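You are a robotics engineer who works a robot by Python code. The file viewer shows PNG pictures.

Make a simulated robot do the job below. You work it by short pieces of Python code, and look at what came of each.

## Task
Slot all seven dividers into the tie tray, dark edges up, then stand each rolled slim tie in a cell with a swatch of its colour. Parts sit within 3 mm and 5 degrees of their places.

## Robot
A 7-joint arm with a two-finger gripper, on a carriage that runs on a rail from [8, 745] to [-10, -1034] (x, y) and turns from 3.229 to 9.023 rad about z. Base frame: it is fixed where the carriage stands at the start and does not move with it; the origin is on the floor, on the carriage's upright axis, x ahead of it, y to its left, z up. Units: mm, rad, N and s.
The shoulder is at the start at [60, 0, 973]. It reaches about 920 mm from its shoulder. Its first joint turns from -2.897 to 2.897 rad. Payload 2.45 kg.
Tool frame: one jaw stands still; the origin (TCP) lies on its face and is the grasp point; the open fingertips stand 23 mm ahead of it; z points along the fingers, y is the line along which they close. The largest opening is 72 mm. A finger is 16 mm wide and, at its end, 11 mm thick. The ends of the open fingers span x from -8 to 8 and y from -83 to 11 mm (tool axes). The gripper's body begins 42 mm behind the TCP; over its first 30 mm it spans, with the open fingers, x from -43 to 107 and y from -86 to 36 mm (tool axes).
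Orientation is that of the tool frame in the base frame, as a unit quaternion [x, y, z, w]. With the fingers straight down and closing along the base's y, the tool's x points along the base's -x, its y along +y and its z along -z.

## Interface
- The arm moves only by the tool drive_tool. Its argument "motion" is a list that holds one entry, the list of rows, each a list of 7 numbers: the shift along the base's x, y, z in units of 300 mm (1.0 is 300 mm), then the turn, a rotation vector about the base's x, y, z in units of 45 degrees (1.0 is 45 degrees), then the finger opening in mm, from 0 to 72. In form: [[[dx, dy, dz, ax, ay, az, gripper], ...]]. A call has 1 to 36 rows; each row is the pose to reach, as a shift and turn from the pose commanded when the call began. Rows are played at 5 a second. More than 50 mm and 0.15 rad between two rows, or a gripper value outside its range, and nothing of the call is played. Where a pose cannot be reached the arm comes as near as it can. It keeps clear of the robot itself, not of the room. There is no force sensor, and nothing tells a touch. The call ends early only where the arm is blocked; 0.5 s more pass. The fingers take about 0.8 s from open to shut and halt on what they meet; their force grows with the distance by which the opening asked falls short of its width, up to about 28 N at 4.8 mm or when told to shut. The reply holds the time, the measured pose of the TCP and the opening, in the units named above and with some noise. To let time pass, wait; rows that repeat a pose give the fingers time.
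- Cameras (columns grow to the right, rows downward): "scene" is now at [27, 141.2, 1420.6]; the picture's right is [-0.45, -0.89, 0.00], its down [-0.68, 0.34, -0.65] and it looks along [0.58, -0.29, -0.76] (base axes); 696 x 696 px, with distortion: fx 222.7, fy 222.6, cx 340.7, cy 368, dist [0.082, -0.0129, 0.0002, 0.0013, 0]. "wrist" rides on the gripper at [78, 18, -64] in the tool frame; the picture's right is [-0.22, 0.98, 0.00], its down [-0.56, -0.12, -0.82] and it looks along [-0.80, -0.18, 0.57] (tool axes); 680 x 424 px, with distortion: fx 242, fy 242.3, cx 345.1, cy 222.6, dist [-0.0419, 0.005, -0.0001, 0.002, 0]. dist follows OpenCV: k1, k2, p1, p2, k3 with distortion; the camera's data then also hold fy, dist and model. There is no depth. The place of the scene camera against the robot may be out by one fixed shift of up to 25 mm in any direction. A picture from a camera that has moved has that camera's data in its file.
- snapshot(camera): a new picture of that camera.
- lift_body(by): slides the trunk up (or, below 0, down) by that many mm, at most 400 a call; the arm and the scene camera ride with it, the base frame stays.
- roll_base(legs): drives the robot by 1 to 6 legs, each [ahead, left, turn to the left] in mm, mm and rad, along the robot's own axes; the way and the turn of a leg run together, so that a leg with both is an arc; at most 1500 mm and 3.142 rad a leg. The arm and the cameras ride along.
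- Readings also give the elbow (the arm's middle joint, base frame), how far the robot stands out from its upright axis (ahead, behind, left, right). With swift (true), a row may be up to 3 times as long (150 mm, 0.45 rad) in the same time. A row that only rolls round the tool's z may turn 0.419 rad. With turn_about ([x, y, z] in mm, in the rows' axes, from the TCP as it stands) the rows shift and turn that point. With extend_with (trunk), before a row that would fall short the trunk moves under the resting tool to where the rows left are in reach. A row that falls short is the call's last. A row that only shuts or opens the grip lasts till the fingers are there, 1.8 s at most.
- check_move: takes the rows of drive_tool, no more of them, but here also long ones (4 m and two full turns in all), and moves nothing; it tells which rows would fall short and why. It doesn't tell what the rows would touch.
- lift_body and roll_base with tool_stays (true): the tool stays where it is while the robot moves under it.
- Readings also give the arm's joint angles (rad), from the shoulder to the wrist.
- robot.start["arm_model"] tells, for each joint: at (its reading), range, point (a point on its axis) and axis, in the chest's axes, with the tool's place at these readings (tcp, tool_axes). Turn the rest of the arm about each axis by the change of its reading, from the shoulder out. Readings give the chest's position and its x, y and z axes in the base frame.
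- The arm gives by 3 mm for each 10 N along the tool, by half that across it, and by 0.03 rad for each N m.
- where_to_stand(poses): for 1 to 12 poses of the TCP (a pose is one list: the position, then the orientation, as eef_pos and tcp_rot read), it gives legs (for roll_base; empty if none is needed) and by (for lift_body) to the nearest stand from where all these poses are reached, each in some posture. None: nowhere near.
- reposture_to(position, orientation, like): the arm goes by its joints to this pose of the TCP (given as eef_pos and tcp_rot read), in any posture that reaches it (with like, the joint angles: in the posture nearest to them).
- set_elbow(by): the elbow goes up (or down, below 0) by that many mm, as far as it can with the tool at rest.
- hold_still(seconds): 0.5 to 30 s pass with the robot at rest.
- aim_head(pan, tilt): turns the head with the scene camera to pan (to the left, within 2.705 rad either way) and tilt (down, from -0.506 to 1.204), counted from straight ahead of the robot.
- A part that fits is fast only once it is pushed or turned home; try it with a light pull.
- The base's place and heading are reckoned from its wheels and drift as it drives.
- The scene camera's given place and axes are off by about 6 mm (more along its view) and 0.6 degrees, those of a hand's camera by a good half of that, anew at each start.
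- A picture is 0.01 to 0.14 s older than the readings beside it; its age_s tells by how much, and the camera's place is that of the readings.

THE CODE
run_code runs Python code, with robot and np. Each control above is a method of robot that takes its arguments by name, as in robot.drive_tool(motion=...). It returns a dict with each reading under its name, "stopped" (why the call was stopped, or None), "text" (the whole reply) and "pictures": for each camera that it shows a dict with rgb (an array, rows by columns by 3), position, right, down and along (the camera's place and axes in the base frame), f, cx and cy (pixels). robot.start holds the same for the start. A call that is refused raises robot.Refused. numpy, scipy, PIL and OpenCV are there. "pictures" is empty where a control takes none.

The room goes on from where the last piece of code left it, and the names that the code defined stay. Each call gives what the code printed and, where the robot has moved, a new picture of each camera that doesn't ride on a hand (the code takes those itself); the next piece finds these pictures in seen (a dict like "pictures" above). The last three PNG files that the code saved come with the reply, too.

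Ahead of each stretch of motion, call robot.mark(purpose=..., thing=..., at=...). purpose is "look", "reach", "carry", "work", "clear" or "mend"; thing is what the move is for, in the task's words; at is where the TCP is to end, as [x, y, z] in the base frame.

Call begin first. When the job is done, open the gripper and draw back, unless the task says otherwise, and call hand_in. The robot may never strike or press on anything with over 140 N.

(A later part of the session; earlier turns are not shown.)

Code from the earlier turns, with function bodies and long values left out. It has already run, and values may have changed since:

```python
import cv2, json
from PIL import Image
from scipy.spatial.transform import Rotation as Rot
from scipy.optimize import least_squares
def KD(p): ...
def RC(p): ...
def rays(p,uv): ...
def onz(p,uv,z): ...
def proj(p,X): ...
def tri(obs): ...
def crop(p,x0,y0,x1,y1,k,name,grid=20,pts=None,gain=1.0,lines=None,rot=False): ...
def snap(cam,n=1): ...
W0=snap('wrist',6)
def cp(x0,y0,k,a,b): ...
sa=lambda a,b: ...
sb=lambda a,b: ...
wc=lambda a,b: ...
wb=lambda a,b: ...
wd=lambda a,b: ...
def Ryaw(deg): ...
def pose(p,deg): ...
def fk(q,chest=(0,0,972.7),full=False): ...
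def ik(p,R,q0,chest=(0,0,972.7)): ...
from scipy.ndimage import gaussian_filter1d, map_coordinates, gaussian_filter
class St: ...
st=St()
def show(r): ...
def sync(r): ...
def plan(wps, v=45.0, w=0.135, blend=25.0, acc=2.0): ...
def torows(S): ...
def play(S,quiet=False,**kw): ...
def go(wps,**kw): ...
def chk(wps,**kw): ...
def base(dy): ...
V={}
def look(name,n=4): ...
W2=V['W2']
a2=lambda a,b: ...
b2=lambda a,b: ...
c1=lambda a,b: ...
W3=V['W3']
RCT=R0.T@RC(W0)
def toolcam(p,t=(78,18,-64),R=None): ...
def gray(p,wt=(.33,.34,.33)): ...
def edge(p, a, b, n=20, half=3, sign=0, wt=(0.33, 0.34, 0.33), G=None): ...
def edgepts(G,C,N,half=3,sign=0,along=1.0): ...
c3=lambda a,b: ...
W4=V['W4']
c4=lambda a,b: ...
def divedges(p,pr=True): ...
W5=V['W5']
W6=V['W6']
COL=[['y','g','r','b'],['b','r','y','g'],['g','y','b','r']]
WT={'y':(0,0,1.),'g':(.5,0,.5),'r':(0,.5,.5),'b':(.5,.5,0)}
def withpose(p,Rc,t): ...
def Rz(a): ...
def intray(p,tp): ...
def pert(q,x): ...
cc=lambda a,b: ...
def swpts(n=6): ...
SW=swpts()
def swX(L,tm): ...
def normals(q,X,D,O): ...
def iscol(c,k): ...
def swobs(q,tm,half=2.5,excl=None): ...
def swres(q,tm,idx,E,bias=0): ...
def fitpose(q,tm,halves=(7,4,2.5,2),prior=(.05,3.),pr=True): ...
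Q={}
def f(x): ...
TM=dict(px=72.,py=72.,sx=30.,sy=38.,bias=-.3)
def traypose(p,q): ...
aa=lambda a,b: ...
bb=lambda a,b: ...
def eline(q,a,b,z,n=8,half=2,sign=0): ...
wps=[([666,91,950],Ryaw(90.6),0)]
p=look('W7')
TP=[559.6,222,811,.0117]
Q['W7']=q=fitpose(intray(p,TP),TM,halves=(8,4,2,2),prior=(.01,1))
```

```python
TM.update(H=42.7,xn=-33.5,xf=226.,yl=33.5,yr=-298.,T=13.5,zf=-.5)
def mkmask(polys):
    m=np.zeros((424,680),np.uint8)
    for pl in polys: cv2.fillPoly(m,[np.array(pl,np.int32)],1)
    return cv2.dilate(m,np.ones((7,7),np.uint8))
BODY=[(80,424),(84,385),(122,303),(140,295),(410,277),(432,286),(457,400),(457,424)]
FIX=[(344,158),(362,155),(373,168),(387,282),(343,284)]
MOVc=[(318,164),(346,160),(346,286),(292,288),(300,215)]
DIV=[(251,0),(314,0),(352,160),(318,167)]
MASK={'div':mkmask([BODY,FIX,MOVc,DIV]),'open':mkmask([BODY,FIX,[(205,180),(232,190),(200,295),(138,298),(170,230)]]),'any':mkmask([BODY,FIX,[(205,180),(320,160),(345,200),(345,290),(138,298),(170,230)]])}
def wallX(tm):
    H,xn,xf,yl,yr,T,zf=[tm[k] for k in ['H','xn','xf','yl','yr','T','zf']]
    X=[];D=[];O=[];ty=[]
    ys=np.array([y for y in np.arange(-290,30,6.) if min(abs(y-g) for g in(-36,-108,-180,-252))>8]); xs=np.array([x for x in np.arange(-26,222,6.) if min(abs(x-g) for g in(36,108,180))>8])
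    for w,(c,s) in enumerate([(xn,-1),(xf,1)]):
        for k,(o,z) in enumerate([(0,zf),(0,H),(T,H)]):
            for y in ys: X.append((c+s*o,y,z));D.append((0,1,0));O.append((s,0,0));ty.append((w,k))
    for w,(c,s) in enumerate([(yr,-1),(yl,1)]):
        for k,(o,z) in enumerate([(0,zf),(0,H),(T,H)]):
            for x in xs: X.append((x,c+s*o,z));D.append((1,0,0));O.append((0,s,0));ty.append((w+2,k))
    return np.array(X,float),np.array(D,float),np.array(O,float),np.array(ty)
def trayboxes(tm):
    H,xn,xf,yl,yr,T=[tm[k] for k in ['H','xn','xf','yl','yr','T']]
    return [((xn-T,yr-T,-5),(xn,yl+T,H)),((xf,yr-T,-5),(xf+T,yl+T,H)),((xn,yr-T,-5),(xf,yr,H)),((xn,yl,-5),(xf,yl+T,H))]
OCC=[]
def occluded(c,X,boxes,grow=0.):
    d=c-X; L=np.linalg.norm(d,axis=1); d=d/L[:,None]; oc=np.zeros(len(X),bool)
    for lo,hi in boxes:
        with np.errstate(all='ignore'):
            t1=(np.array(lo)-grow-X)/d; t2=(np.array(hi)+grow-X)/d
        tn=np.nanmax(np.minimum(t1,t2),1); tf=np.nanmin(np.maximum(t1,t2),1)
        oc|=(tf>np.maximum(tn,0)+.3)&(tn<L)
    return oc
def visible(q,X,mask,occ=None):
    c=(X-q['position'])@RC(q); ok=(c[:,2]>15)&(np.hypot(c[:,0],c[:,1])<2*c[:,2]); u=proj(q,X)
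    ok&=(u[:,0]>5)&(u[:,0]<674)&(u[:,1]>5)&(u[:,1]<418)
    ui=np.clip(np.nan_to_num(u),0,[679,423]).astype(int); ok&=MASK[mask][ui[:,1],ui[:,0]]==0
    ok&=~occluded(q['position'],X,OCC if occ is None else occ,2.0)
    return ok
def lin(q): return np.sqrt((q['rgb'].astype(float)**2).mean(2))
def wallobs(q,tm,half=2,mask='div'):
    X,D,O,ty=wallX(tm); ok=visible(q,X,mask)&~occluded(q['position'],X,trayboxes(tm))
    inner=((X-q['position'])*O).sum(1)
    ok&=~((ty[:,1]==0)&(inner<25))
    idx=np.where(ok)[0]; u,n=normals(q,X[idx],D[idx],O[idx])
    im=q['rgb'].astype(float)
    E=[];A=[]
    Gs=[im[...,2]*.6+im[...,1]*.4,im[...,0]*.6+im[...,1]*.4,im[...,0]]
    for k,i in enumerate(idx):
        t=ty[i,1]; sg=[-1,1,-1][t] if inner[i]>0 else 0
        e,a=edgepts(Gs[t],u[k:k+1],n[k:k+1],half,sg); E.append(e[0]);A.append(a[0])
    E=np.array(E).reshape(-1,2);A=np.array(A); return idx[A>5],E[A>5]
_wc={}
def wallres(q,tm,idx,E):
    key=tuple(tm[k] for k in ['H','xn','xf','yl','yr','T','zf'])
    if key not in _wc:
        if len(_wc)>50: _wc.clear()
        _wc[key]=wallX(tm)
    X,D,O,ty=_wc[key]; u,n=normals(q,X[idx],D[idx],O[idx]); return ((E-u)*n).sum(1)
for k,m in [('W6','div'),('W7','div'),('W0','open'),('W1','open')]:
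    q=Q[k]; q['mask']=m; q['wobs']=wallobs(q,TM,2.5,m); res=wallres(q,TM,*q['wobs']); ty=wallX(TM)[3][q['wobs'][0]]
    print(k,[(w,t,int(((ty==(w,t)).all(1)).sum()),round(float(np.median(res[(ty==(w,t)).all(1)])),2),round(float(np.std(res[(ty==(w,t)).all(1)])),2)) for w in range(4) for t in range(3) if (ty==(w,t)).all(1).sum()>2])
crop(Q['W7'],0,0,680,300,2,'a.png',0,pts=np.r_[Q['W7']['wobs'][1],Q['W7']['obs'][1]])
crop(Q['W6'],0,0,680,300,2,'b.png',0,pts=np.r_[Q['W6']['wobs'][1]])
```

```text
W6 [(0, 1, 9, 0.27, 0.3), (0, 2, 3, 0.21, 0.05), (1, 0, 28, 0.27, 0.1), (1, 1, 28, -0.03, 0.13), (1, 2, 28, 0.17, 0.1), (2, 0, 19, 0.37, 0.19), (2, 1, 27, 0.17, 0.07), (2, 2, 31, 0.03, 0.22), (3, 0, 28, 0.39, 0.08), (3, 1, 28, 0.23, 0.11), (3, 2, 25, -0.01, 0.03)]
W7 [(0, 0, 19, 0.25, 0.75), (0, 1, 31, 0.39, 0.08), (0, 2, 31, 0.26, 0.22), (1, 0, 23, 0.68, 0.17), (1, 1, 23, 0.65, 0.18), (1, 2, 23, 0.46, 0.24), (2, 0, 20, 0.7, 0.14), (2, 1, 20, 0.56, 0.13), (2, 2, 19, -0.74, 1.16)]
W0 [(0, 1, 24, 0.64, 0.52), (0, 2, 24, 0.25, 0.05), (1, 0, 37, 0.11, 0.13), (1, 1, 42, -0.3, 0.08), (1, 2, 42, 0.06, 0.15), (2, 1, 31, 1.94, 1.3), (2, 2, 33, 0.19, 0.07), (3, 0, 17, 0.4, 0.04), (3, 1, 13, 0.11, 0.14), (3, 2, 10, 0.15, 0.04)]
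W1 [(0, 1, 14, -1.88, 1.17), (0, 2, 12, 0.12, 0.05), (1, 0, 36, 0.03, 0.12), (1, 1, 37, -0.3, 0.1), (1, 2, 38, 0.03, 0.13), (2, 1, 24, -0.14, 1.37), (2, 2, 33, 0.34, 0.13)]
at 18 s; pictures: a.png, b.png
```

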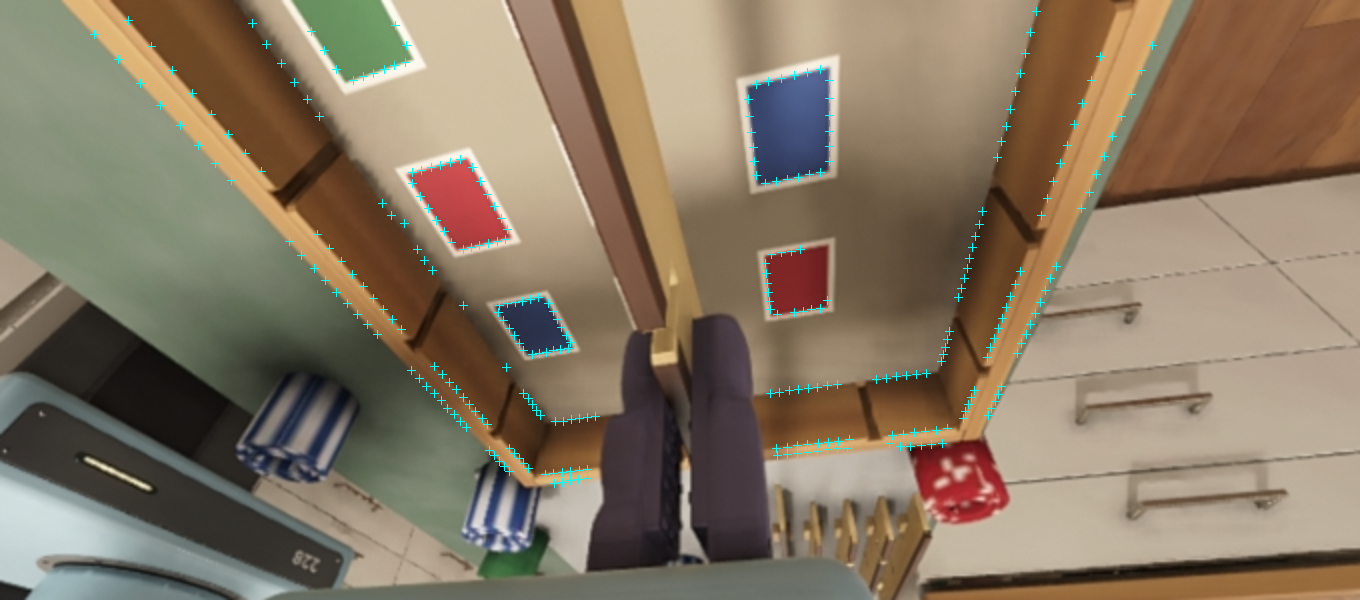

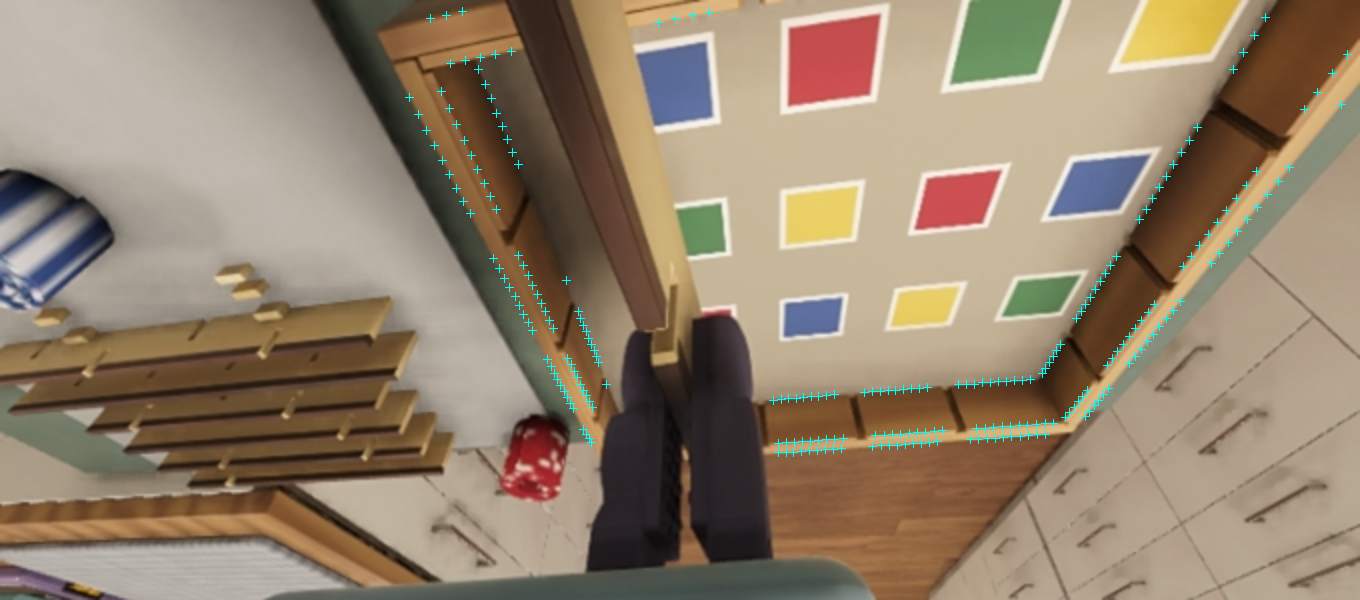

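```python
GAM=2.2
def linim(q):
    if 'lin' not in q: q['lin']=255*(q['rgb']/255.)**GAM
    return q['lin']
def edgeg(G,u,n,half,sg):
    e,a=edgepts(G,u,n,half,sg)
    lv=np.array([max(map_coordinates(G,[[c[1]-2*m[1],c[1]+2*m[1]],[c[0]-2*m[0],c[0]+2*m[0]]],order=1,mode='nearest')) for c,m in zip(e,n)])
    return e,a/np.maximum(lv,3)
def swobs(q,tm,half=2.5):
    X,D,O=swX(SW,tm); ok=visible(q,X,q.get('mask','div'))&~occluded(q['position'],X,trayboxes(tm),1.5)
    im=q['rgb'].astype(float); L=linim(q); Gs={k:L@np.array(w) for k,w in WT.items()}; idx=[];E=[]
    u,n=normals(q,X,D,O)
    for k in np.where(ok)[0]:
        c=COL[int(SW[k,0])][int(SW[k,1])]
        e,a=edgeg(Gs[c],u[k:k+1],n[k:k+1],half,1); e=e[0]
        if a[0]<.12: continue
        pin=e-2.2*n[k]; po=e+1.1*n[k]
        ci=[map_coordinates(im[...,m],[[pin[1]],[pin[0]]],order=1,mode='nearest')[0] for m in range(3)]
        co=[map_coordinates(im[...,m],[[po[1]],[po[0]]],order=1,mode='nearest')[0] for m in range(3)]
        if not iscol(ci,c) or min(co)<.66*max(co): continue
        idx.append(k);E.append(e)
    return np.array(idx,int),np.array(E).reshape(-1,2)
def wallobs(q,tm,half=2):
    X,D,O,ty=wallX(tm); ok=visible(q,X,q.get('mask','div'))&~occluded(q['position'],X,trayboxes(tm))
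    inner=((X-q['position'])*O).sum(1)
    ok&=~((ty[:,1]==0)&(inner<25)); ok&=~((ty[:,1]==1)&(inner<15))
    idx=np.where(ok)[0]; u,n=normals(q,X[idx],D[idx],O[idx]); im=linim(q);E=[];A=[]
    Gs=[im[...,2]*.6+im[...,1]*.4,im[...,0]*.6+im[...,1]*.4,im[...,0]]
    for k,i in enumerate(idx):
        t=ty[i,1]; e,a=edgeg(Gs[t],u[k:k+1],n[k:k+1],half,[-1,1,-1][t]); E.append(e[0]);A.append(a[0])
    E=np.array(E).reshape(-1,2);A=np.array(A); return idx[A>.1],E[A>.1]
KEYS=['sx','sy','H','xn','xf','yl','yr','T','zf']
def joint(names,free=KEYS,half=2):
    for k in names: Q[k]['obs']=swobs(Q[k],TM,half); Q[k]['wobs']=wallobs(Q[k],TM,half)
    def unpack(x):
        tm=dict(TM); tm.update({k:x[i] for i,k in enumerate(free)}); return tm
    nf=len(free)
    def f(x):
        tm=unpack(x);out=[]
        for i,k in enumerate(names):
            q=pert(Q[k],x[nf+2+6*i:nf+8+6*i]); out+= [swres(q,tm,*Q[k]['obs'],-x[nf])]
            ty=wallX.ty[Q[k]['wobs'][0],1]
            out+=[(wallres(q,tm,*Q[k]['wobs'])-x[nf+1]*np.array([1,-1,1])[ty])*np.array([.5,1,.7])[ty]]
        return np.concatenate(out)
    wallX.ty=wallX(TM)[3]
    x0=np.r_[[TM[k] for k in free],0,0,np.zeros(6*len(names))]
    r=least_squares(f,x0,loss='cauchy',f_scale=.2,x_scale=np.r_[np.ones(nf+2),[1,1,1,.005,.005,.005]*len(names)])
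    TM.update(unpack(r.x)); TM['bias']=-r.x[nf]; TM['wb']=r.x[nf+1]
    for i,k in enumerate(names): Q[k]=pert(Q[k],r.x[nf+2+6*i:nf+8+6*i])
    print({k:round(float(v),2) for k,v in TM.items()},'mad',np.median(abs(r.fun)).round(3),len(r.fun))
joint(['W0','W1','W6','W7']); joint(['W0','W1','W6','W7'],half=1.5)
for k in ['W0','W1','W6','W7']:
    a,b=traypose(V[k],Q[k]); print(k,a.round(1),(b*1e3).round(1),Q[k]['position'].round(2))
```

```text
{'px': 72.0, 'py': 72.0, 'sx': 30.86, 'sy': 38.44, 'bias': -0.46, 'H': 42.77, 'xn': -34.13, 'xf': 226.32, 'yl': 34.16, 'yr': -298.48, 'T': 12.67, 'zf': -1.23, 'wb': 0.13} mad 0.065 1384
{'px': 72.0, 'py': 72.0, 'sx': 30.86, 'sy': 38.44, 'bias': -0.46, 'H': 42.77, 'xn': -34.13, 'xf': 226.33, 'yl': 34.16, 'yr': -298.49, 'T': 12.67, 'zf': -1.23, 'wb': 0.13} mad 0.063 1380
W0 [556.8 219.7 813.6] [ 8.2  0.1 11. ] [-423.05 -575.02  358.27]
W1 [555.1 219.4 817.1] [ 8.2 -0.2 11.8] [-426.35 -742.21  436.5 ]
W6 [559.6 224.7 810.1] [ 8.3  1.4 11.6] [ -81.25 -191.25  254.69]
W7 [557.8 221.4 807. ] [ 1.4 -7.   8.6] [125.68 -55.86 206.16]
at 18 s; pictures: none, as the robot has not moved
```

```python
def toolpose(p):
    R=RC(p)@RCT.T; return p['position']-R@np.array([78,18,-64.]),R
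def handeye(names,sig,pr=True):
    def f(x):
        out=[]
        for k in names:
            pt,Rt=toolpose(V[k]); c=pt+Rt@(np.array([78,18,-64.])+x[5:8]); Rc=Rt@Rot.from_rotvec(x[8:11]).as_matrix()@RCT
            Rw=Rz(x[3]); out+=[(c-(Rw@Q[k]['position']*x[4]+x[:3]))/np.array(sig.get(k,(.7,.7,.7))), Rot.from_matrix(Rc@(Rw@RC(Q[k])).T).as_rotvec()/.0015]
        out+=[x[5:8]/2.5,x[8:11]/.005]
        return np.concatenate(out)
    r=least_squares(f,[558,222,811,.01,1,0,0,0,0,0,0],x_scale=[1,1,1,.01,.01,1,1,1,.01,.01,.01])
    sd=np.sqrt(np.diag(np.linalg.inv(r.jac.T@r.jac)))
    if pr: print(r.x.round(4),'\nsd',sd.round(4),'\n',r.fun[:-6].reshape(-1,6).round(1))
    return r.x
HE=handeye(['W0','W1','W6','W7'],{'W0':(2,2.5,1.5),'W1':(1.5,1.5,1.5)})
RCT2=Rot.from_rotvec(HE[8:11]).as_matrix()@RCT
def fitline(p,T,y0,z,xs,half,sign,wt=(.33,.34,.33),it=2):
    co=np.array([0,y0])
    for h in [half,1.5][:it]:
        X=np.c_[xs,np.polyval(co,xs),z+0*xs]; u,n=normals(T,X,np.tile([1.,0,0],(len(X),1)),np.tile([0,1.,0],(len(X),1)))
        e,a=edgepts(gray(p,wt),u,n,h,sign); ok=(a>.8)&(e[:,1]>2); P=onz(T,e[ok],z)
        co=least_squares(lambda c:np.polyval(c,P[:,0])-P[:,1],[0,np.median(P[:,1])],loss='cauchy',f_scale=.04).x
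    return co,np.median(abs(np.polyval(co,P[:,0])-P[:,1])),ok.sum(),np.median(a)
for k in ['W5','W6','W7']:
    p=V[k];T=toolcam(p,(78,16,-64),RCT2)
    for nm,y0,z,xs,h,sg in [('far',-5.3,0,np.arange(29,68,1.),4,0),('near',0,0,np.arange(29,68,1.),2.5,0),('dark',0,6,np.arange(31,66,1.),4,1),('bot',0,40,np.arange(0,56,1.),4,0)]:
        co,m,n,a=fitline(p,T,y0,z,xs,h,sg,(0,0,1) if nm=='bot' and k!='W5' else (.33,.34,.33)); print(k,nm,'slope %.4f y@45 %.3f mad %.3f n %d amp %.1f'%(co[0],np.polyval(co,45),m,n,a))
crop(V['W7'],305,120,360,200,14,'a.png',5,gain=1.1)
crop(V['W6'],305,120,360,200,14,'b.png',5,gain=1.1)
```

```text
[ 5.564697e+02  2.256309e+02  8.056391e+02  1.120000e-02  1.011100e+00
  4.154000e+00  1.521900e+00 -1.000000e-04  7.800000e-03 -5.000000e-04
 -5.000000e-04] 
sd [9.0600e-01 9.1360e-01 2.5959e+00 2.0000e-03 2.1000e-03 7.9770e-01
 7.8740e-01 2.5000e+00 7.0000e-04 7.0000e-04 2.1000e-03] 
 [[ 0.3 -0.3 -0.5  0.3 -0.2  0.2]
 [-0.3 -0.1  0.3  0.3 -0.4  0.7]
 [ 0.3  0.3  0.2  0.4  0.2  0.6]
 [-0.3 -0.2 -0.1  0.5  0.5 -1.5]]
W5 far slope 0.0022 y@45 -5.947 mad 0.011 n 31 amp 6.7
W5 near slope 0.0010 y@45 0.691 mad 0.010 n 39 amp 17.5
W5 dark slope 0.0006 y@45 -0.737 mad 0.011 n 35 amp 17.7
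W5 bot slope 0.0093 y@45 -1.678 mad 0.072 n 55 amp 6.1
W6 far slope 0.0037 y@45 -5.989 mad 0.024 n 38 amp 17.5
W6 near slope 0.0006 y@45 0.660 mad 0.010 n 39 amp 34.1
W6 dark slope -0.0002 y@45 -0.769 mad 0.010 n 35 amp 33.5
W6 bot slope -0.0004 y@45 -0.735 mad 0.064 n 56 amp 11.4
W7 far slope -0.0024 y@45 -5.846 mad 0.028 n 39 amp 45.0
W7 near slope 0.0010 y@45 0.668 mad 0.012 n 39 amp 35.5
W7 dark slope 0.0004 y@45 -0.757 mad 0.013 n 35 amp 35.3
W7 bot slope -0.0017 y@45 -0.717 mad 0.028 n 56 amp 9.5
at 18 s; pictures: a.png, b.png
```

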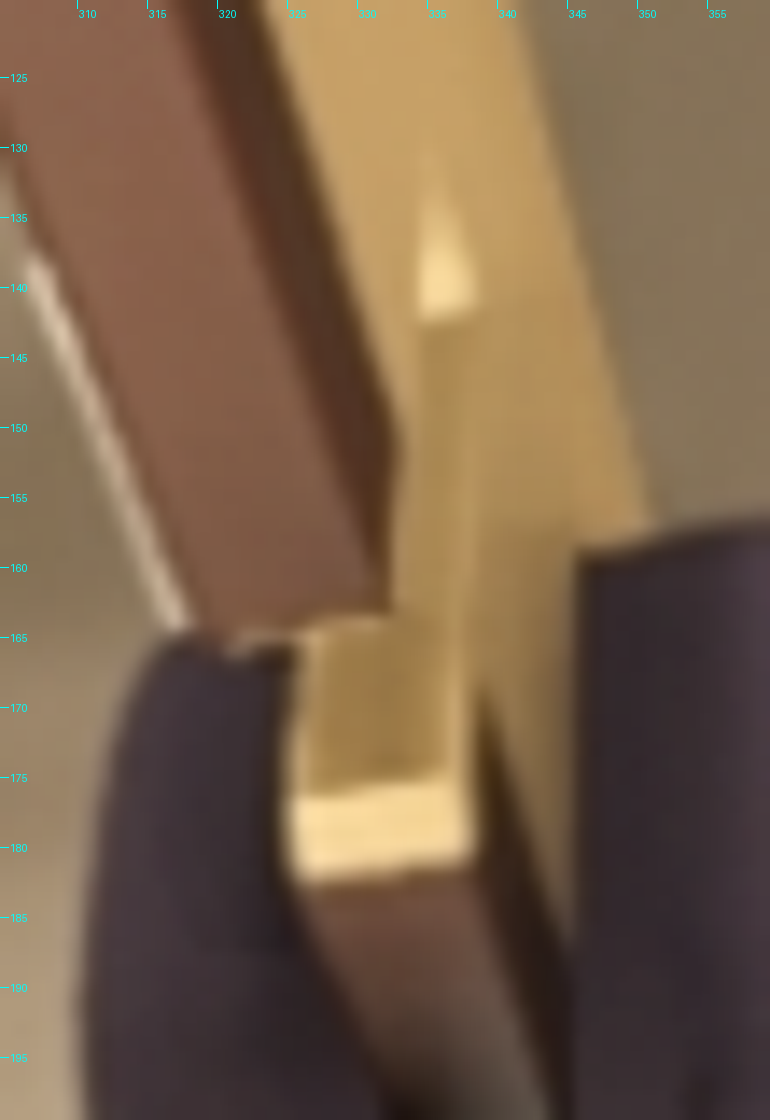

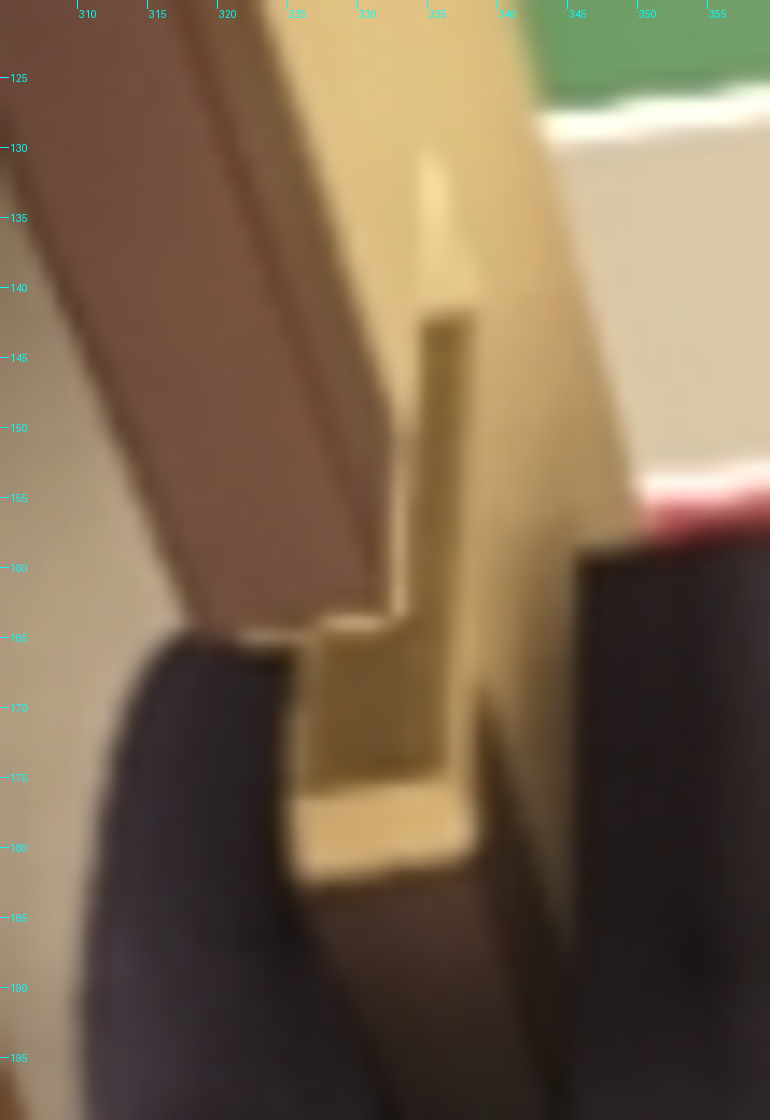

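```python
for k in ['W5','W6','W7']:
    p=V[k];T=toolcam(p,(78,16,-64),RCT2)
    co,m,n,a=fitline(p,T,-1.1,0,np.arange(29,68,1.),1.5,{'W5':0,'W6':1,'W7':-1}[k]); print(k,'near slope %.4f y@45 %.3f mad %.3f n %d amp %.1f'%(co[0],np.polyval(co,45),m,n,a))
def montage(items,name,k=12,gain=1.5):
    ims=[]
    for p,(x0,y0,x1,y1) in items:
        crop(p,x0,y0,x1,y1,k,'/tmp/t.png',5,gain=gain); ims.append(np.array(Image.open('/tmp/t.png')))
    H=max(i.shape[0] for i in ims); Image.fromarray(np.concatenate([np.pad(i,((0,H-i.shape[0]),(0,0),(0,0))) for i in ims],1)).save(name)
montage([(W0,(195,172,235,212)),(W2,(290,156,330,196)),(W0,(338,148,378,188))],'a.png')
montage([(W3,(235,40,270,90)),(W4,(205,85,250,155)),(W3,(308,80,338,115))],'b.png')
montage([(W4,(305,150,345,190)),(W4,(160,90,190,125)),(W3,(200,35,230,70))],'c.png',gain=2)
```

```text
W5 near slope -0.0023 y@45 -0.647 mad 0.015 n 39 amp 6.1
W6 near slope -0.0043 y@45 -0.675 mad 0.015 n 39 amp 6.9
W7 near slope -0.0020 y@45 -1.184 mad 0.007 n 39 amp 18.6
at 18 s; pictures: b.png, t.png, c.png
```

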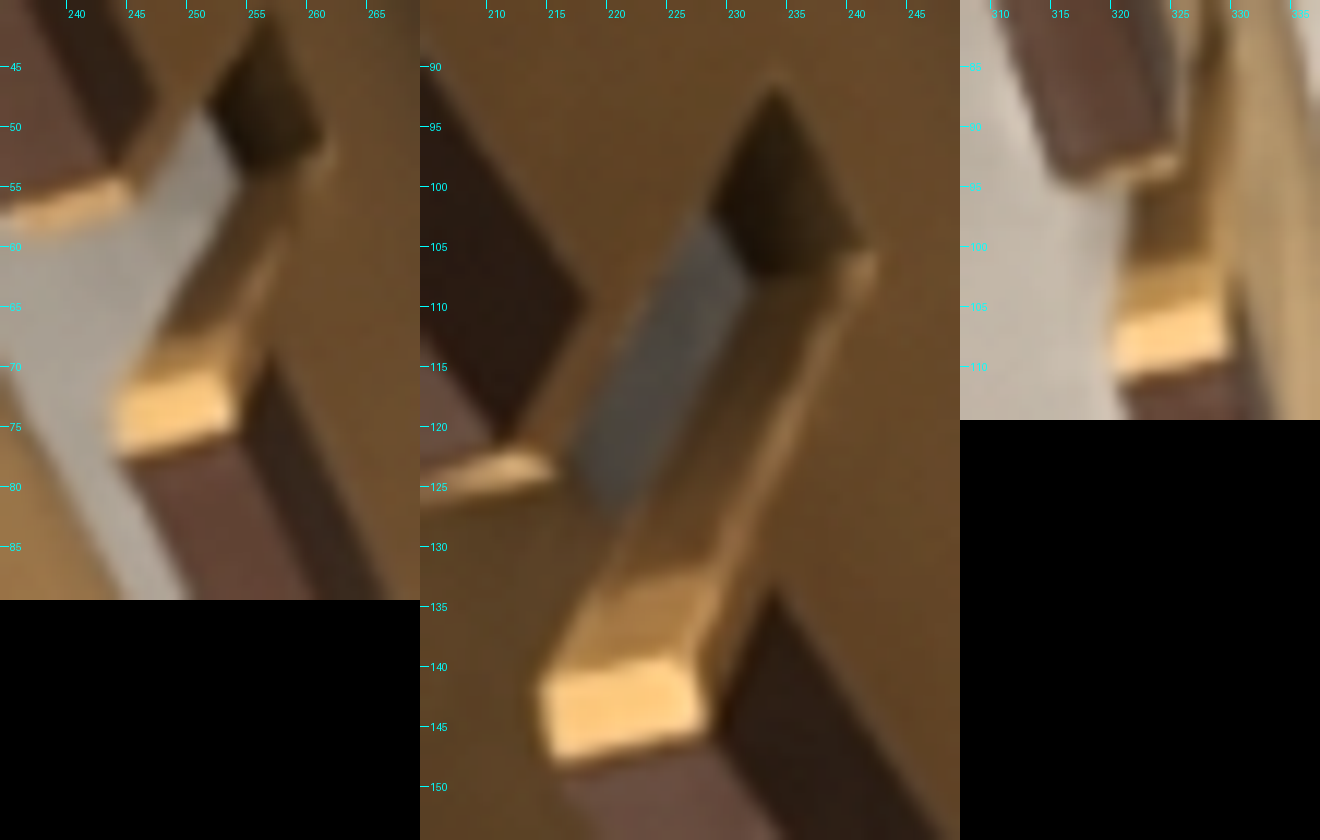

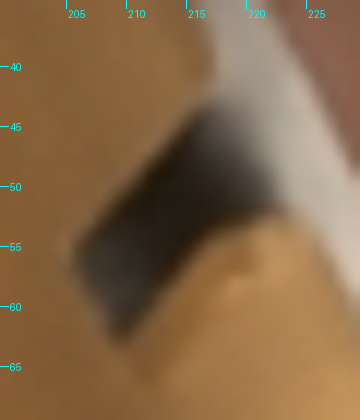

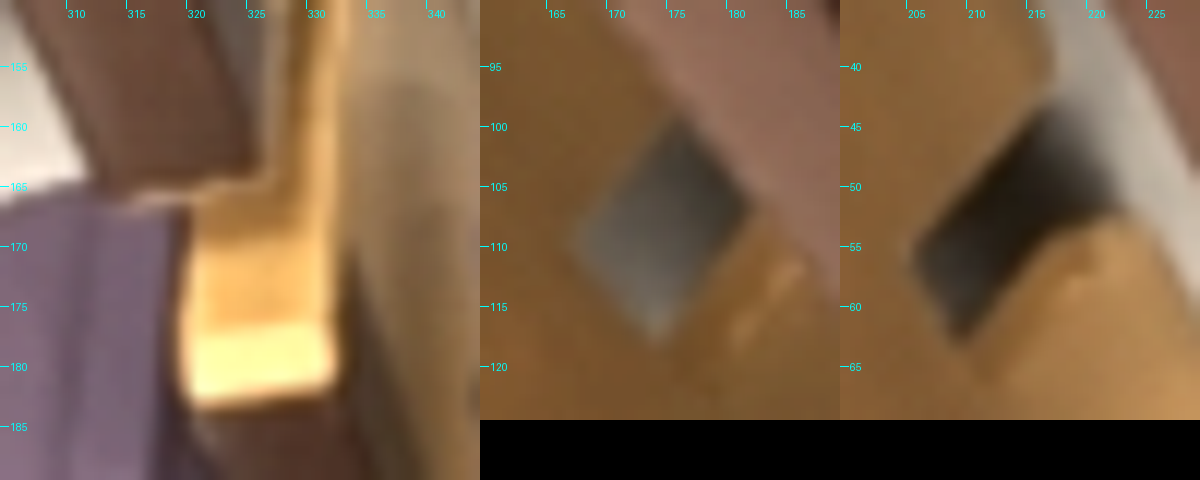

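```python
def montage(items,name,k=12,gain=1.5):
    ims=[]
    for p,(x0,y0,x1,y1) in items:
        crop(p,x0,y0,x1,y1,k,'/tmp/t.bmp',5,gain=gain); ims.append(np.array(Image.open('/tmp/t.bmp')))
    H=max(i.shape[0] for i in ims); Image.fromarray(np.concatenate([np.pad(i,((0,H-i.shape[0]),(0,0),(0,0))) for i in ims],1)).save(name)
CT=np.array([80.,17.5,-64])
def cal(p):
    pt,Rt=toolpose(p); return withpose(p,Rt@RCT2,pt+Rt@CT)
p1=lambda a,b:cp(235,40,12,a,b); p2=lambda a,b:cp(205,85,12,a-420,b); p3=lambda a,b:cp(308,80,12,a-960,b); p4=lambda a,b:cp(305,150,12,a,b)
p5=lambda a,b:cp(160,90,12,a-480,b); p6=lambda a,b:cp(200,35,12,a-840,b)
c3_,c4_=cal(W3),cal(W4); print(c3_['position'],c4_['position'],cal(W5)['position'])
for nm,a,b in [('L2 top far',p1(113,462),p2(553,768)),('L2 top near',p1(238,435),p2(710,735)),('band far',p1(270,352),p2(775,592)),('band near',p1(160,100),p2(587,300)),('notch floor',p1(207,105),p2(708,213)),('notch floor2',p1(242,185),p2(752,288)),('L1 far',p3(1112,382),p4(188,410)),('L1 near',p3(1228,358),p4(337,385)),('L3 notch top',p6(910,258),p5(570,240)),('L3 notch top2',p6(962,348),p5(655,348))]:
    X,e=tri([(c3_,a),(c4_,b)]); print(nm,X.round(2),e)
montage([(W0,(195,172,235,212)),(W2,(290,156,330,196)),(W0,(338,148,378,188))],'a.png')
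```

```text
[ 595.67663639 -447.60569546  965.30186635] [ 599.37471175 -448.50614663  913.60494562] [ 600.77682093 -448.00564859  913.90393913]
L2 top far [ 654.42 -408.12  847.47] [0.2, 0.2]
L2 top near [ 649.28 -407.9   847.39] [0.4, 0.4]
band far [ 649.11 -408.25  841.25] [0.2, 0.2]
band near [ 648.71 -417.39  841.32] [0.3, 0.3]
notch floor [ 652.6  -413.28  827.75] [0.2, 0.2]
notch floor2 [ 653.41 -410.01  826.38] [0.4, 0.4]
L1 far [ 625.09 -383.4   846.84] [0.3, 0.3]
L1 near [ 620.03 -383.15  846.54] [0.3, 0.3]
L3 notch top [ 678.12 -416.24  827.14] [0.4, 0.4]
L3 notch top2 [ 677.95 -412.62  827.59] [0.4, 0.4]
at 18 s; pictures: a.png
```

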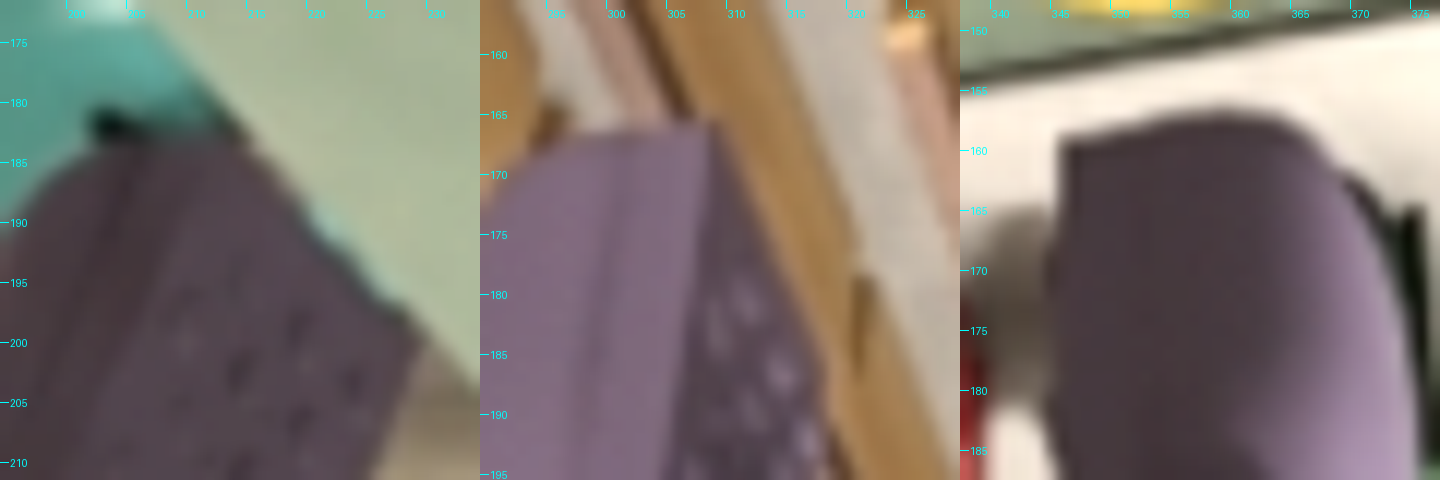

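```python
obsF=[((8,0,23),(345.7,158.7)),((8,-16.7,23),(308.5,165.4)),((8,-72.2,23),(213.5,183)),((-8,-72.2,23),(229,199.5)),((8,-14.4,23),(313.7,164.3)),((-8,-14.4,23),(322.5,185.5))]
r=least_squares(lambda t:(proj(toolcam(W3,t,RCT2),[o[0] for o in obsF])-[o[1] for o in obsF]).ravel(),[78,18,-64]); print(r.x.round(2),r.fun.round(1))
CT=np.array([80.,17.4,-64]); T=toolcam(W6,CT,RCT2)
n6=lambda a,b:cp(305,120,14,a,b)
print('top corners',onz(T,[n6(297,884),n6(478,858),n6(190,632),n6(392,612)],2).round(2))
def ony(T,uv,y):
    d=rays(T,uv);o=T['position']; return o+d*((y-o[1])/d[:,1])[:,None]
print('band',onz(T,[n6(483,683),n6(400,440)],8).round(2))
print('notch floor',onz(T,[n6(478,310),n6(428,140),n6(422,323)],22.5).round(2))
```

```text
[ 83.08  18.31 -67.43] [-2.6  0.3  1.3 -0.7 -1.1 -1.   0.8  1.2  0.6 -0.3  1.2  0.7]
top corners [[ 1.525e+01 -5.130e+00  2.000e+00]
 [ 1.518e+01  1.000e-02  2.000e+00]
 [ 2.461e+01 -5.260e+00  2.000e+00]
 [ 2.416e+01 -4.000e-02  2.000e+00]]
band [[16.01  0.21  8.  ]
 [24.71  0.08  8.  ]]
notch floor [[17.79  0.14 22.5 ]
 [23.81  0.11 22.5 ]
 [17.7  -1.64 22.5 ]]
at 18 s; pictures: none, as the robot has not moved
```

```python
montage([(W2,(275,78,295,102)),(W2,(296,135,316,159)),(W2,(312,172,332,196)),(W2,(322,196,342,220))],'a.png',k=18)
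montage([(W3,(15,70,75,120)),(W3,(200,215,255,255))],'b.png',k=13)
montage([(W3,(235,40,270,90)),(W3,(322,208,342,248)),(W3,(262,140,285,175))],'c.png',k=16)
```

```text
at 18 s; pictures: a.png, b.png, c.png
```

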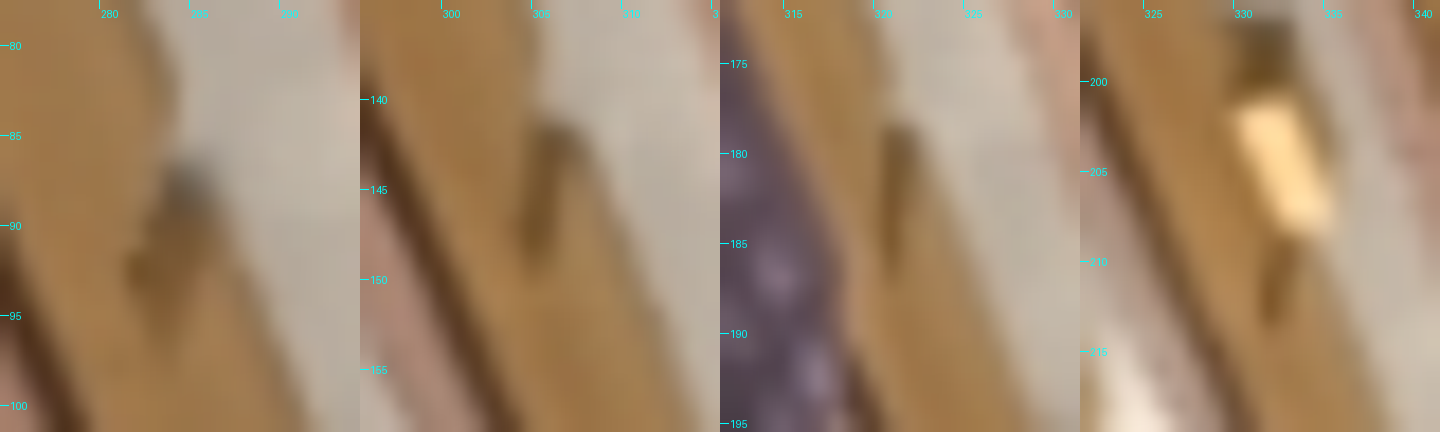

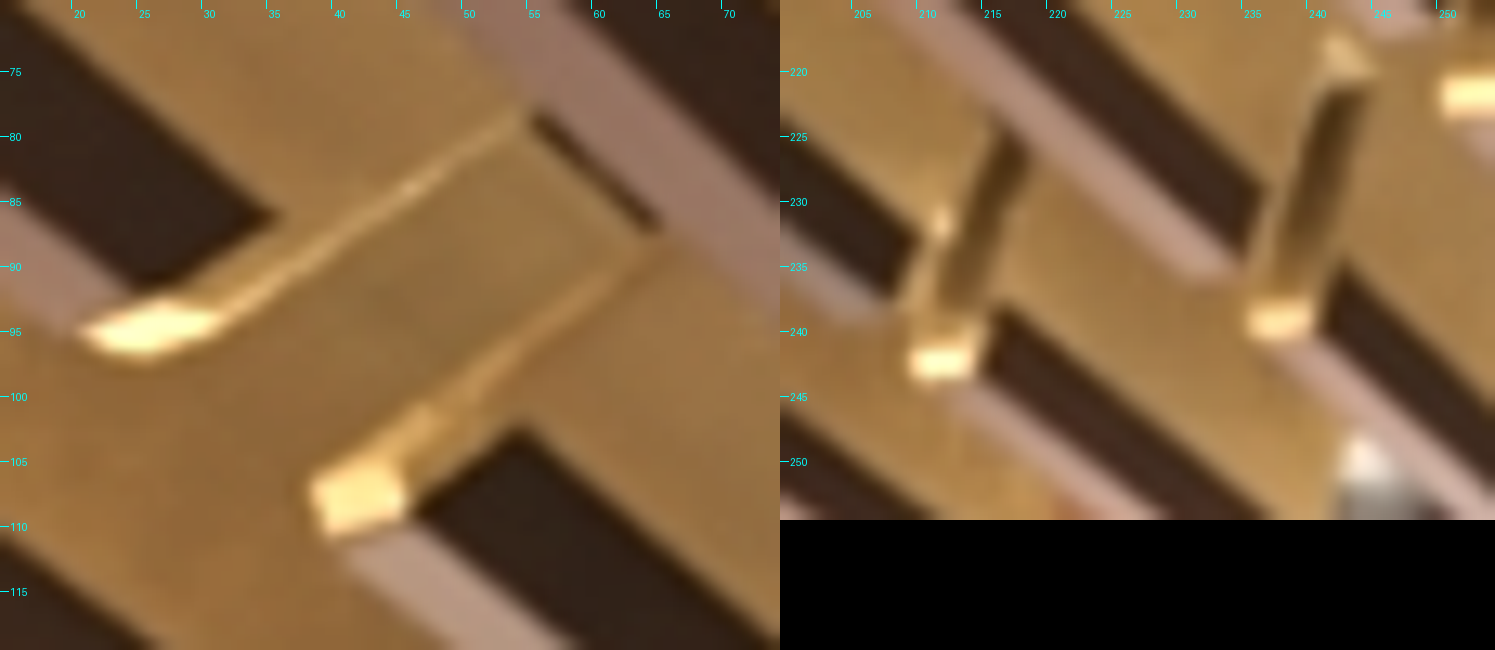

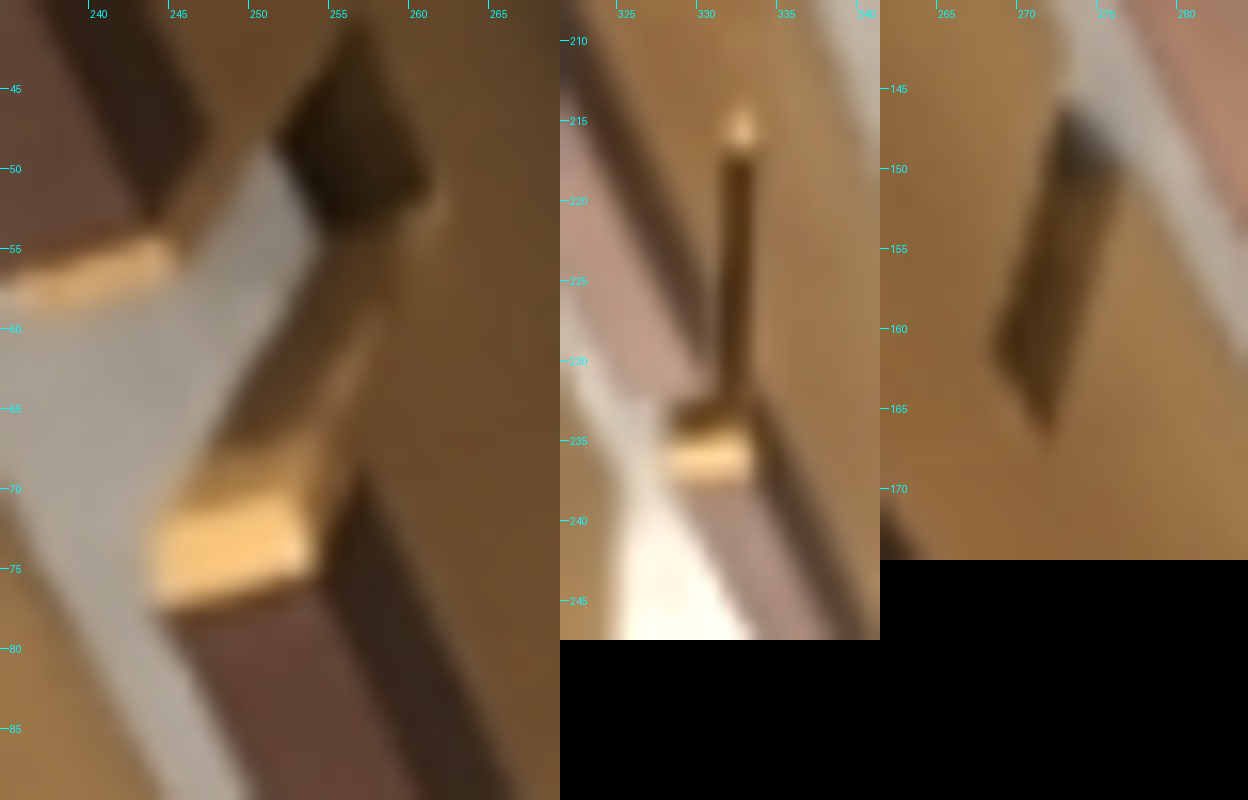

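```python
c2_=cal(W2);c3_=cal(W3)
m1=lambda a,b:cp(15,70,13,a,b); m2=lambda a,b:cp(200,215,13,a-780,b)
print('S3 band corners',onz(c3_,[m1(278,215),m1(522,427),m2(918,238),m2(1000,302)],841.3).round(2))
print('S3 top',onz(c3_,[m1(370,527),m2(945,381)],847.3).round(2))
print('L2 top',onz(c3_,[cp(235,40,16,235,597),cp(322,208,16,712-560,481)],847.3).round(2))
for a,b in [(cp(235,40,16,235,597),b2(1085,320)),(m1(370,527),a2(528,1101))]:
    print(tri([(c3_,a),(c2_,b)]))
print('L3 notch tops W2',onz(c2_,[cp(275,78,18,160,372),cp(296,135,18,535-360,278),cp(312,172,18,893-720,290),cp(322,196,18,1273-1080,335)],827.3).round(2))
print('L3 notch tops W3',onz(c3_,[p6(962,348),cp(262,140,16,1050-880,437)],827.3).round(2))
def fitview(q,halves=(2,1.5),pr=True,prior=(.01,1)):
    q0=dict(q); x=np.zeros(6); ty=wallX(TM)[3]
    for h in halves:
        q=pert(q0,x); so=swobs(q,TM,h); wo=wallobs(q,TM,min(h,2.5)) if h<=3 else (np.zeros(0,int),np.zeros((0,2)))
        t=ty[wo[0],1]
        def f(x):
            q=pert(q0,x); o=[x[:3]*prior[0],x[3:]*prior[1]]
            if len(so[0]): o.append(swres(q,TM,*so,TM['bias']))
            if len(t): o.append((wallres(q,TM,*wo)-TM['wb']*np.array([1,-1,1])[t])*np.array([.5,1,.7])[t])
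            return np.concatenate(o)
        r=least_squares(f,x,loss='soft_l1' if h>3 else 'cauchy',f_scale=.2,x_scale=[1,1,1,.005,.005,.005]); x=r.x
    q=pert(q0,x); q['obs']=so;q['wobs']=wo
    sd=.15*np.sqrt(np.diag(np.linalg.pinv(r.jac.T@r.jac)))
    if pr: print('n',len(so[0]),len(t),'mad %.3f'%np.median(abs(r.fun)),'dx',x[:3].round(2),'dr',(x[3:]*1e3).round(1),'sd',sd[:3].round(2),(sd[3:]*1e3).round(2))
    return q
def tool_in_tray(q):
    Rt=RC(q)@RCT2.T; return q['position']-Rt@CT,Rt
def divreport(q,xn,ztop,xa,xb,slope=0.,pitch=0.):
    pt,Rt=tool_in_tray(q)
    P=lambda x,z:pt+Rt@np.array([x,-2.5+slope*x,z+pitch*x])
    print('notch top',P(xn,ztop).round(2),'notch bottom',P(xn,ztop+40).round(2)); print('ends(bottom)',P(xn+xa,ztop+40).round(2),P(xn+xb,ztop+40).round(2),'tool z',Rt[:,2].round(4),'x',Rt[:,0].round(4))
    return pt,Rt
Q['W7']=fitview(Q['W7']); divreport(Q['W7'],20.5,1.5,145,-193.5);
```

```text
S3 band corners [[ 766.75 -430.83  841.3 ]
 [ 767.17 -421.78  841.3 ]
 [ 769.89 -286.12  841.3 ]
 [ 769.77 -276.66  841.3 ]]
S3 top [[ 770.53 -421.68  847.3 ]
 [ 773.43 -275.6   847.3 ]]
L2 top [[ 651.75 -407.76  847.3 ]
 [ 653.51 -261.71  847.3 ]]
(array([ 651.59910965, -407.71490473,  846.41844082]), [0.5, 0.5])
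(array([ 770.58040564, -421.89138508,  846.7888056 ]), [0.5, 0.5])
L3 notch tops W2 [[ 677.09 -484.13  827.3 ]
 [ 677.73 -413.45  827.3 ]
 [ 678.48 -340.3   827.3 ]
 [ 679.37 -270.54  827.3 ]]
L3 notch tops W3 [[ 678.06 -412.23  827.3 ]
 [ 678.84 -338.61  827.3 ]]
n 108 197 mad 0.076 dx [0. 0. 0.] dr [ 0.  0. -0.] sd [0.12 0.08 0.05] [0.32 0.42 0.29]
notch top [ 105.95 -115.44  140.68] notch bottom [ 105.9  -115.44  100.68]
ends(bottom) [105.28  29.56 100.69] [ 106.72 -308.94  100.67] tool z [-1.3e-03  1.0e-04 -1.0e+00] x [-4.3e-03  1.0e+00  1.0e-04]
at 18 s; pictures: none, as the robot has not moved
```

```python
s_=73/72
for k in ['px','py','sx','sy','H','xn','xf','yl','yr','T','zf']: TM[k]*=s_
for k in Q: Q[k]['position']=Q[k]['position']*s_
_wc.clear()
GX=[36.5,109.5,182.5]; GY=[-36.5,-109.5,-182.5,-255.5]
def wallX(tm):
    H,xn,xf,yl,yr,T,zf=[tm[k] for k in ['H','xn','xf','yl','yr','T','zf']]
    X=[];D=[];O=[];ty=[]
    ys=np.array([y for y in np.arange(-294,30,6.) if min(abs(y-g) for g in GY)>8]); xs=np.array([x for x in np.arange(-26,224,6.) if min(abs(x-g) for g in GX)>8])
    for w,(c,s) in enumerate([(xn,-1),(xf,1)]):
        for k,(o,z) in enumerate([(0,zf),(0,H),(T,H)]):
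            for y in ys: X.append((c+s*o,y,z));D.append((0,1,0));O.append((s,0,0));ty.append((w,k))
    for w,(c,s) in enumerate([(yr,-1),(yl,1)]):
        for k,(o,z) in enumerate([(0,zf),(0,H),(T,H)]):
            for x in xs: X.append((x,c+s*o,z));D.append((1,0,0));O.append((0,s,0));ty.append((w+2,k))
    return np.array(X,float),np.array(D,float),np.array(O,float),np.array(ty)
print({k:round(float(v),2) for k,v in TM.items()})
Q['W7']=q=fitview(Q['W7']); pt,Rt=divreport(q,20.5,1.5,147,-195)
# groove check in tray frame
def onx(T,uv,x):
    d=rays(T,uv);o=T['position']; return o+d*((x-o[0])/d[:,0])[:,None]
def ortho(q,c,ex,ey,w,h,k=10):
    a=np.arange(-w/2,w/2,1/k);b=np.arange(h/2,-h/2,-1/k);A,B=np.meshgrid(a,b)
    X=np.array(c)+A.reshape(-1,1)*np.array(ex)+B.reshape(-1,1)*np.array(ey); u=proj(q,X).astype(np.float32).reshape(len(b),len(a),2)
    return cv2.remap(q['rgb'],u[...,0],u[...,1],cv2.INTER_CUBIC)
def strip(ims,name,gain=1.3,cross=True):
    out=[]
    for im in ims:
        im=np.clip(im*gain,0,255).astype(np.uint8); h,w=im.shape[:2]
        if cross: im[::4,w//2]=(0,255,255); im[h//2,::8]=(0,255,255)
        out.append(np.pad(im,((0,0),(0,3),(0,0))))
    Image.fromarray(np.concatenate(out,1)).save(name)
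q6=Q['W6']
strip([ortho(q6,(x,TM['yl'],25),(1,0,0),(0,0,1),18,56) for x in GX]+[ortho(q,(GX[2],TM['yr'],25),(1,0,0),(0,0,1),18,56)]+[ortho(q,(TM['xn'],y,25),(0,1,0),(0,0,1),18,56) for y in GY[1:3]]+[ortho(q,(TM['xf'],y,25),(0,1,0),(0,0,1),18,56) for y in GY[2:]],'a.png')
strip([ortho(q6,(x,TM['yl'],TM['H']),(1,0,0),(0,1,0),20,30) for x in GX[:2]]+[ortho(q6,(GX[0],TM['yr'],TM['H']),(1,0,0),(0,-1,0),20,30)]+[ortho(q,(TM['xn'],GY[1],TM['H']),(0,1,0),(-1,0,0),20,30),ortho(q,(TM['xf'],GY[1],TM['H']),(0,1,0),(1,0,0),20,30),ortho(q,(TM['xf'],GY[2],TM['H']),(0,1,0),(1,0,0),20,30),ortho(q6,(TM['xn'],GY[2],TM['H']),(0,1,0),(-1,0,0),20,30)],'b.png',1.1)
```

```text
{'px': 73.0, 'py': 73.0, 'sx': 31.29, 'sy': 38.98, 'bias': -0.46, 'H': 43.36, 'xn': -34.61, 'xf': 229.47, 'yl': 34.64, 'yr': -302.64, 'T': 12.85, 'zf': -1.25, 'wb': 0.13}
n 108 212 mad 0.076 dx [ 0.01 -0.    0.  ] dr [ 0.  0. -0.] sd [0.13 0.08 0.05] [0.32 0.42 0.28]
notch top [ 107.7  -116.22  143.55] notch bottom [ 107.65 -116.21  103.55]
ends(bottom) [107.03  30.79 103.56] [ 108.47 -311.21  103.53] tool z [-1.3e-03  1.0e-04 -1.0e+00] x [-4.2e-03  1.0e+00  1.0e-04]
at 18 s; pictures: a.png, b.png
```

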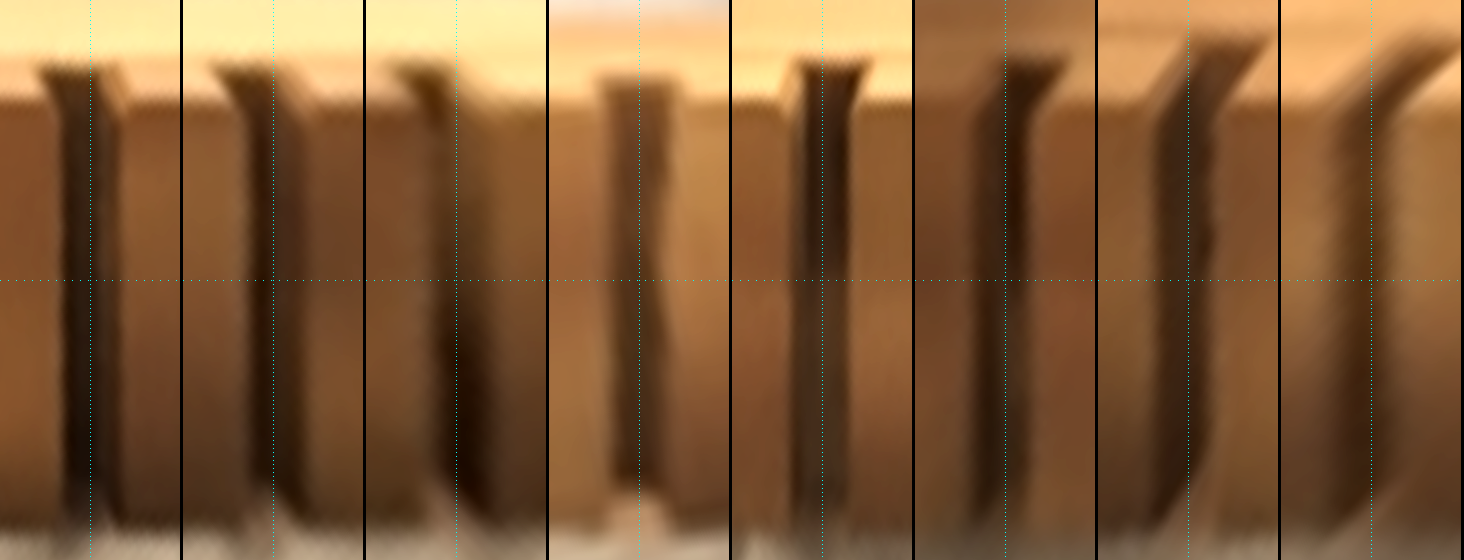

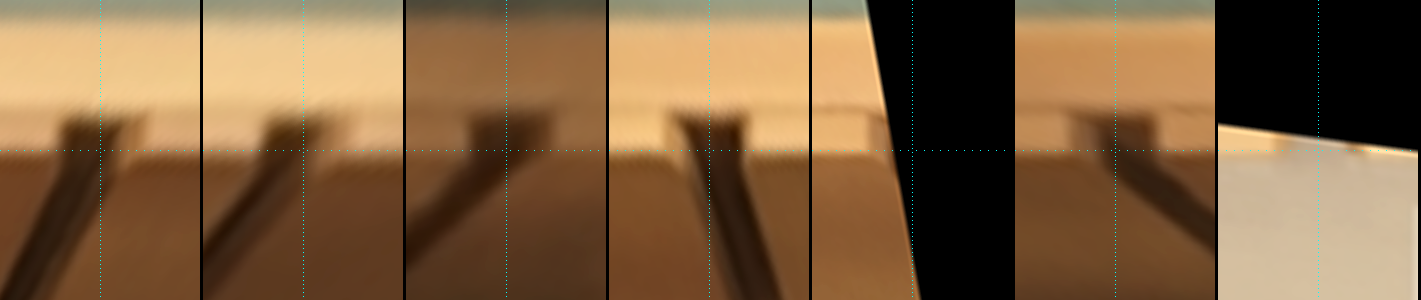

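```python
TYAW=0.0105
def corr(q,xn,txy,zb,ydeg,ztop=1.5,slope=0.,pitch=0.,gain=1.):
    pt,Rt=tool_in_tray(q)
    Rdiv=Rot.from_rotvec([0,-pitch,slope]).as_matrix()   # divider axes in tool frame
    Rg=Ryaw(ydeg)@Rdiv.T
    pg=np.array([txy[0],txy[1],zb])-Rg@np.array([xn,-2.5+slope*xn,ztop+40+pitch*xn])
    W=Rz(TYAW); dr=Rot.from_matrix(Rg@Rt.T).as_rotvec()
    print('shift',(pg-pt).round(2),'turn mrad',(dr*1e3).round(1))
    return st.p+W@(pg-pt), Rot.from_rotvec(W@dr*gain).as_matrix()@st.R
def trayview(name,mask='div',halves=(6,3,2,1.5),n=4):
    global TP
    p=look(name,n); q=intray(cal(p),TP); q['mask']=mask; q=fitview(q,halves); Q[name]=q
    a,b=traypose(cal(p),q); print('tray at',a.round(1),(b*1e3).round(1))
    return q
a,b=traypose(cal(W7),Q['W7']); print(a,b); TP=[*a,b[2]]
pg,Rg=corr(Q['W7'],20.5,(109.5,-109.5),49.5,90)
r=go([(pg,Rg,0,20)])
q=trayview('W8'); divreport(q,20.5,1.5,146.5,-195.5)
crop(q,0,0,680,320,2,'a.png',0,pts=np.r_[q['wobs'][1],q['obs'][1]])
```

```text
Traceback (most recent call last):
  File "code32", line 16, in <module>
    a,b=traypose(cal(W7),Q['W7']); print(a,b); TP=[*a,b[2]]
                     ^^
NameError: name 'W7' is not defined
at 18 s; pictures: none, as the robot has not moved
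```

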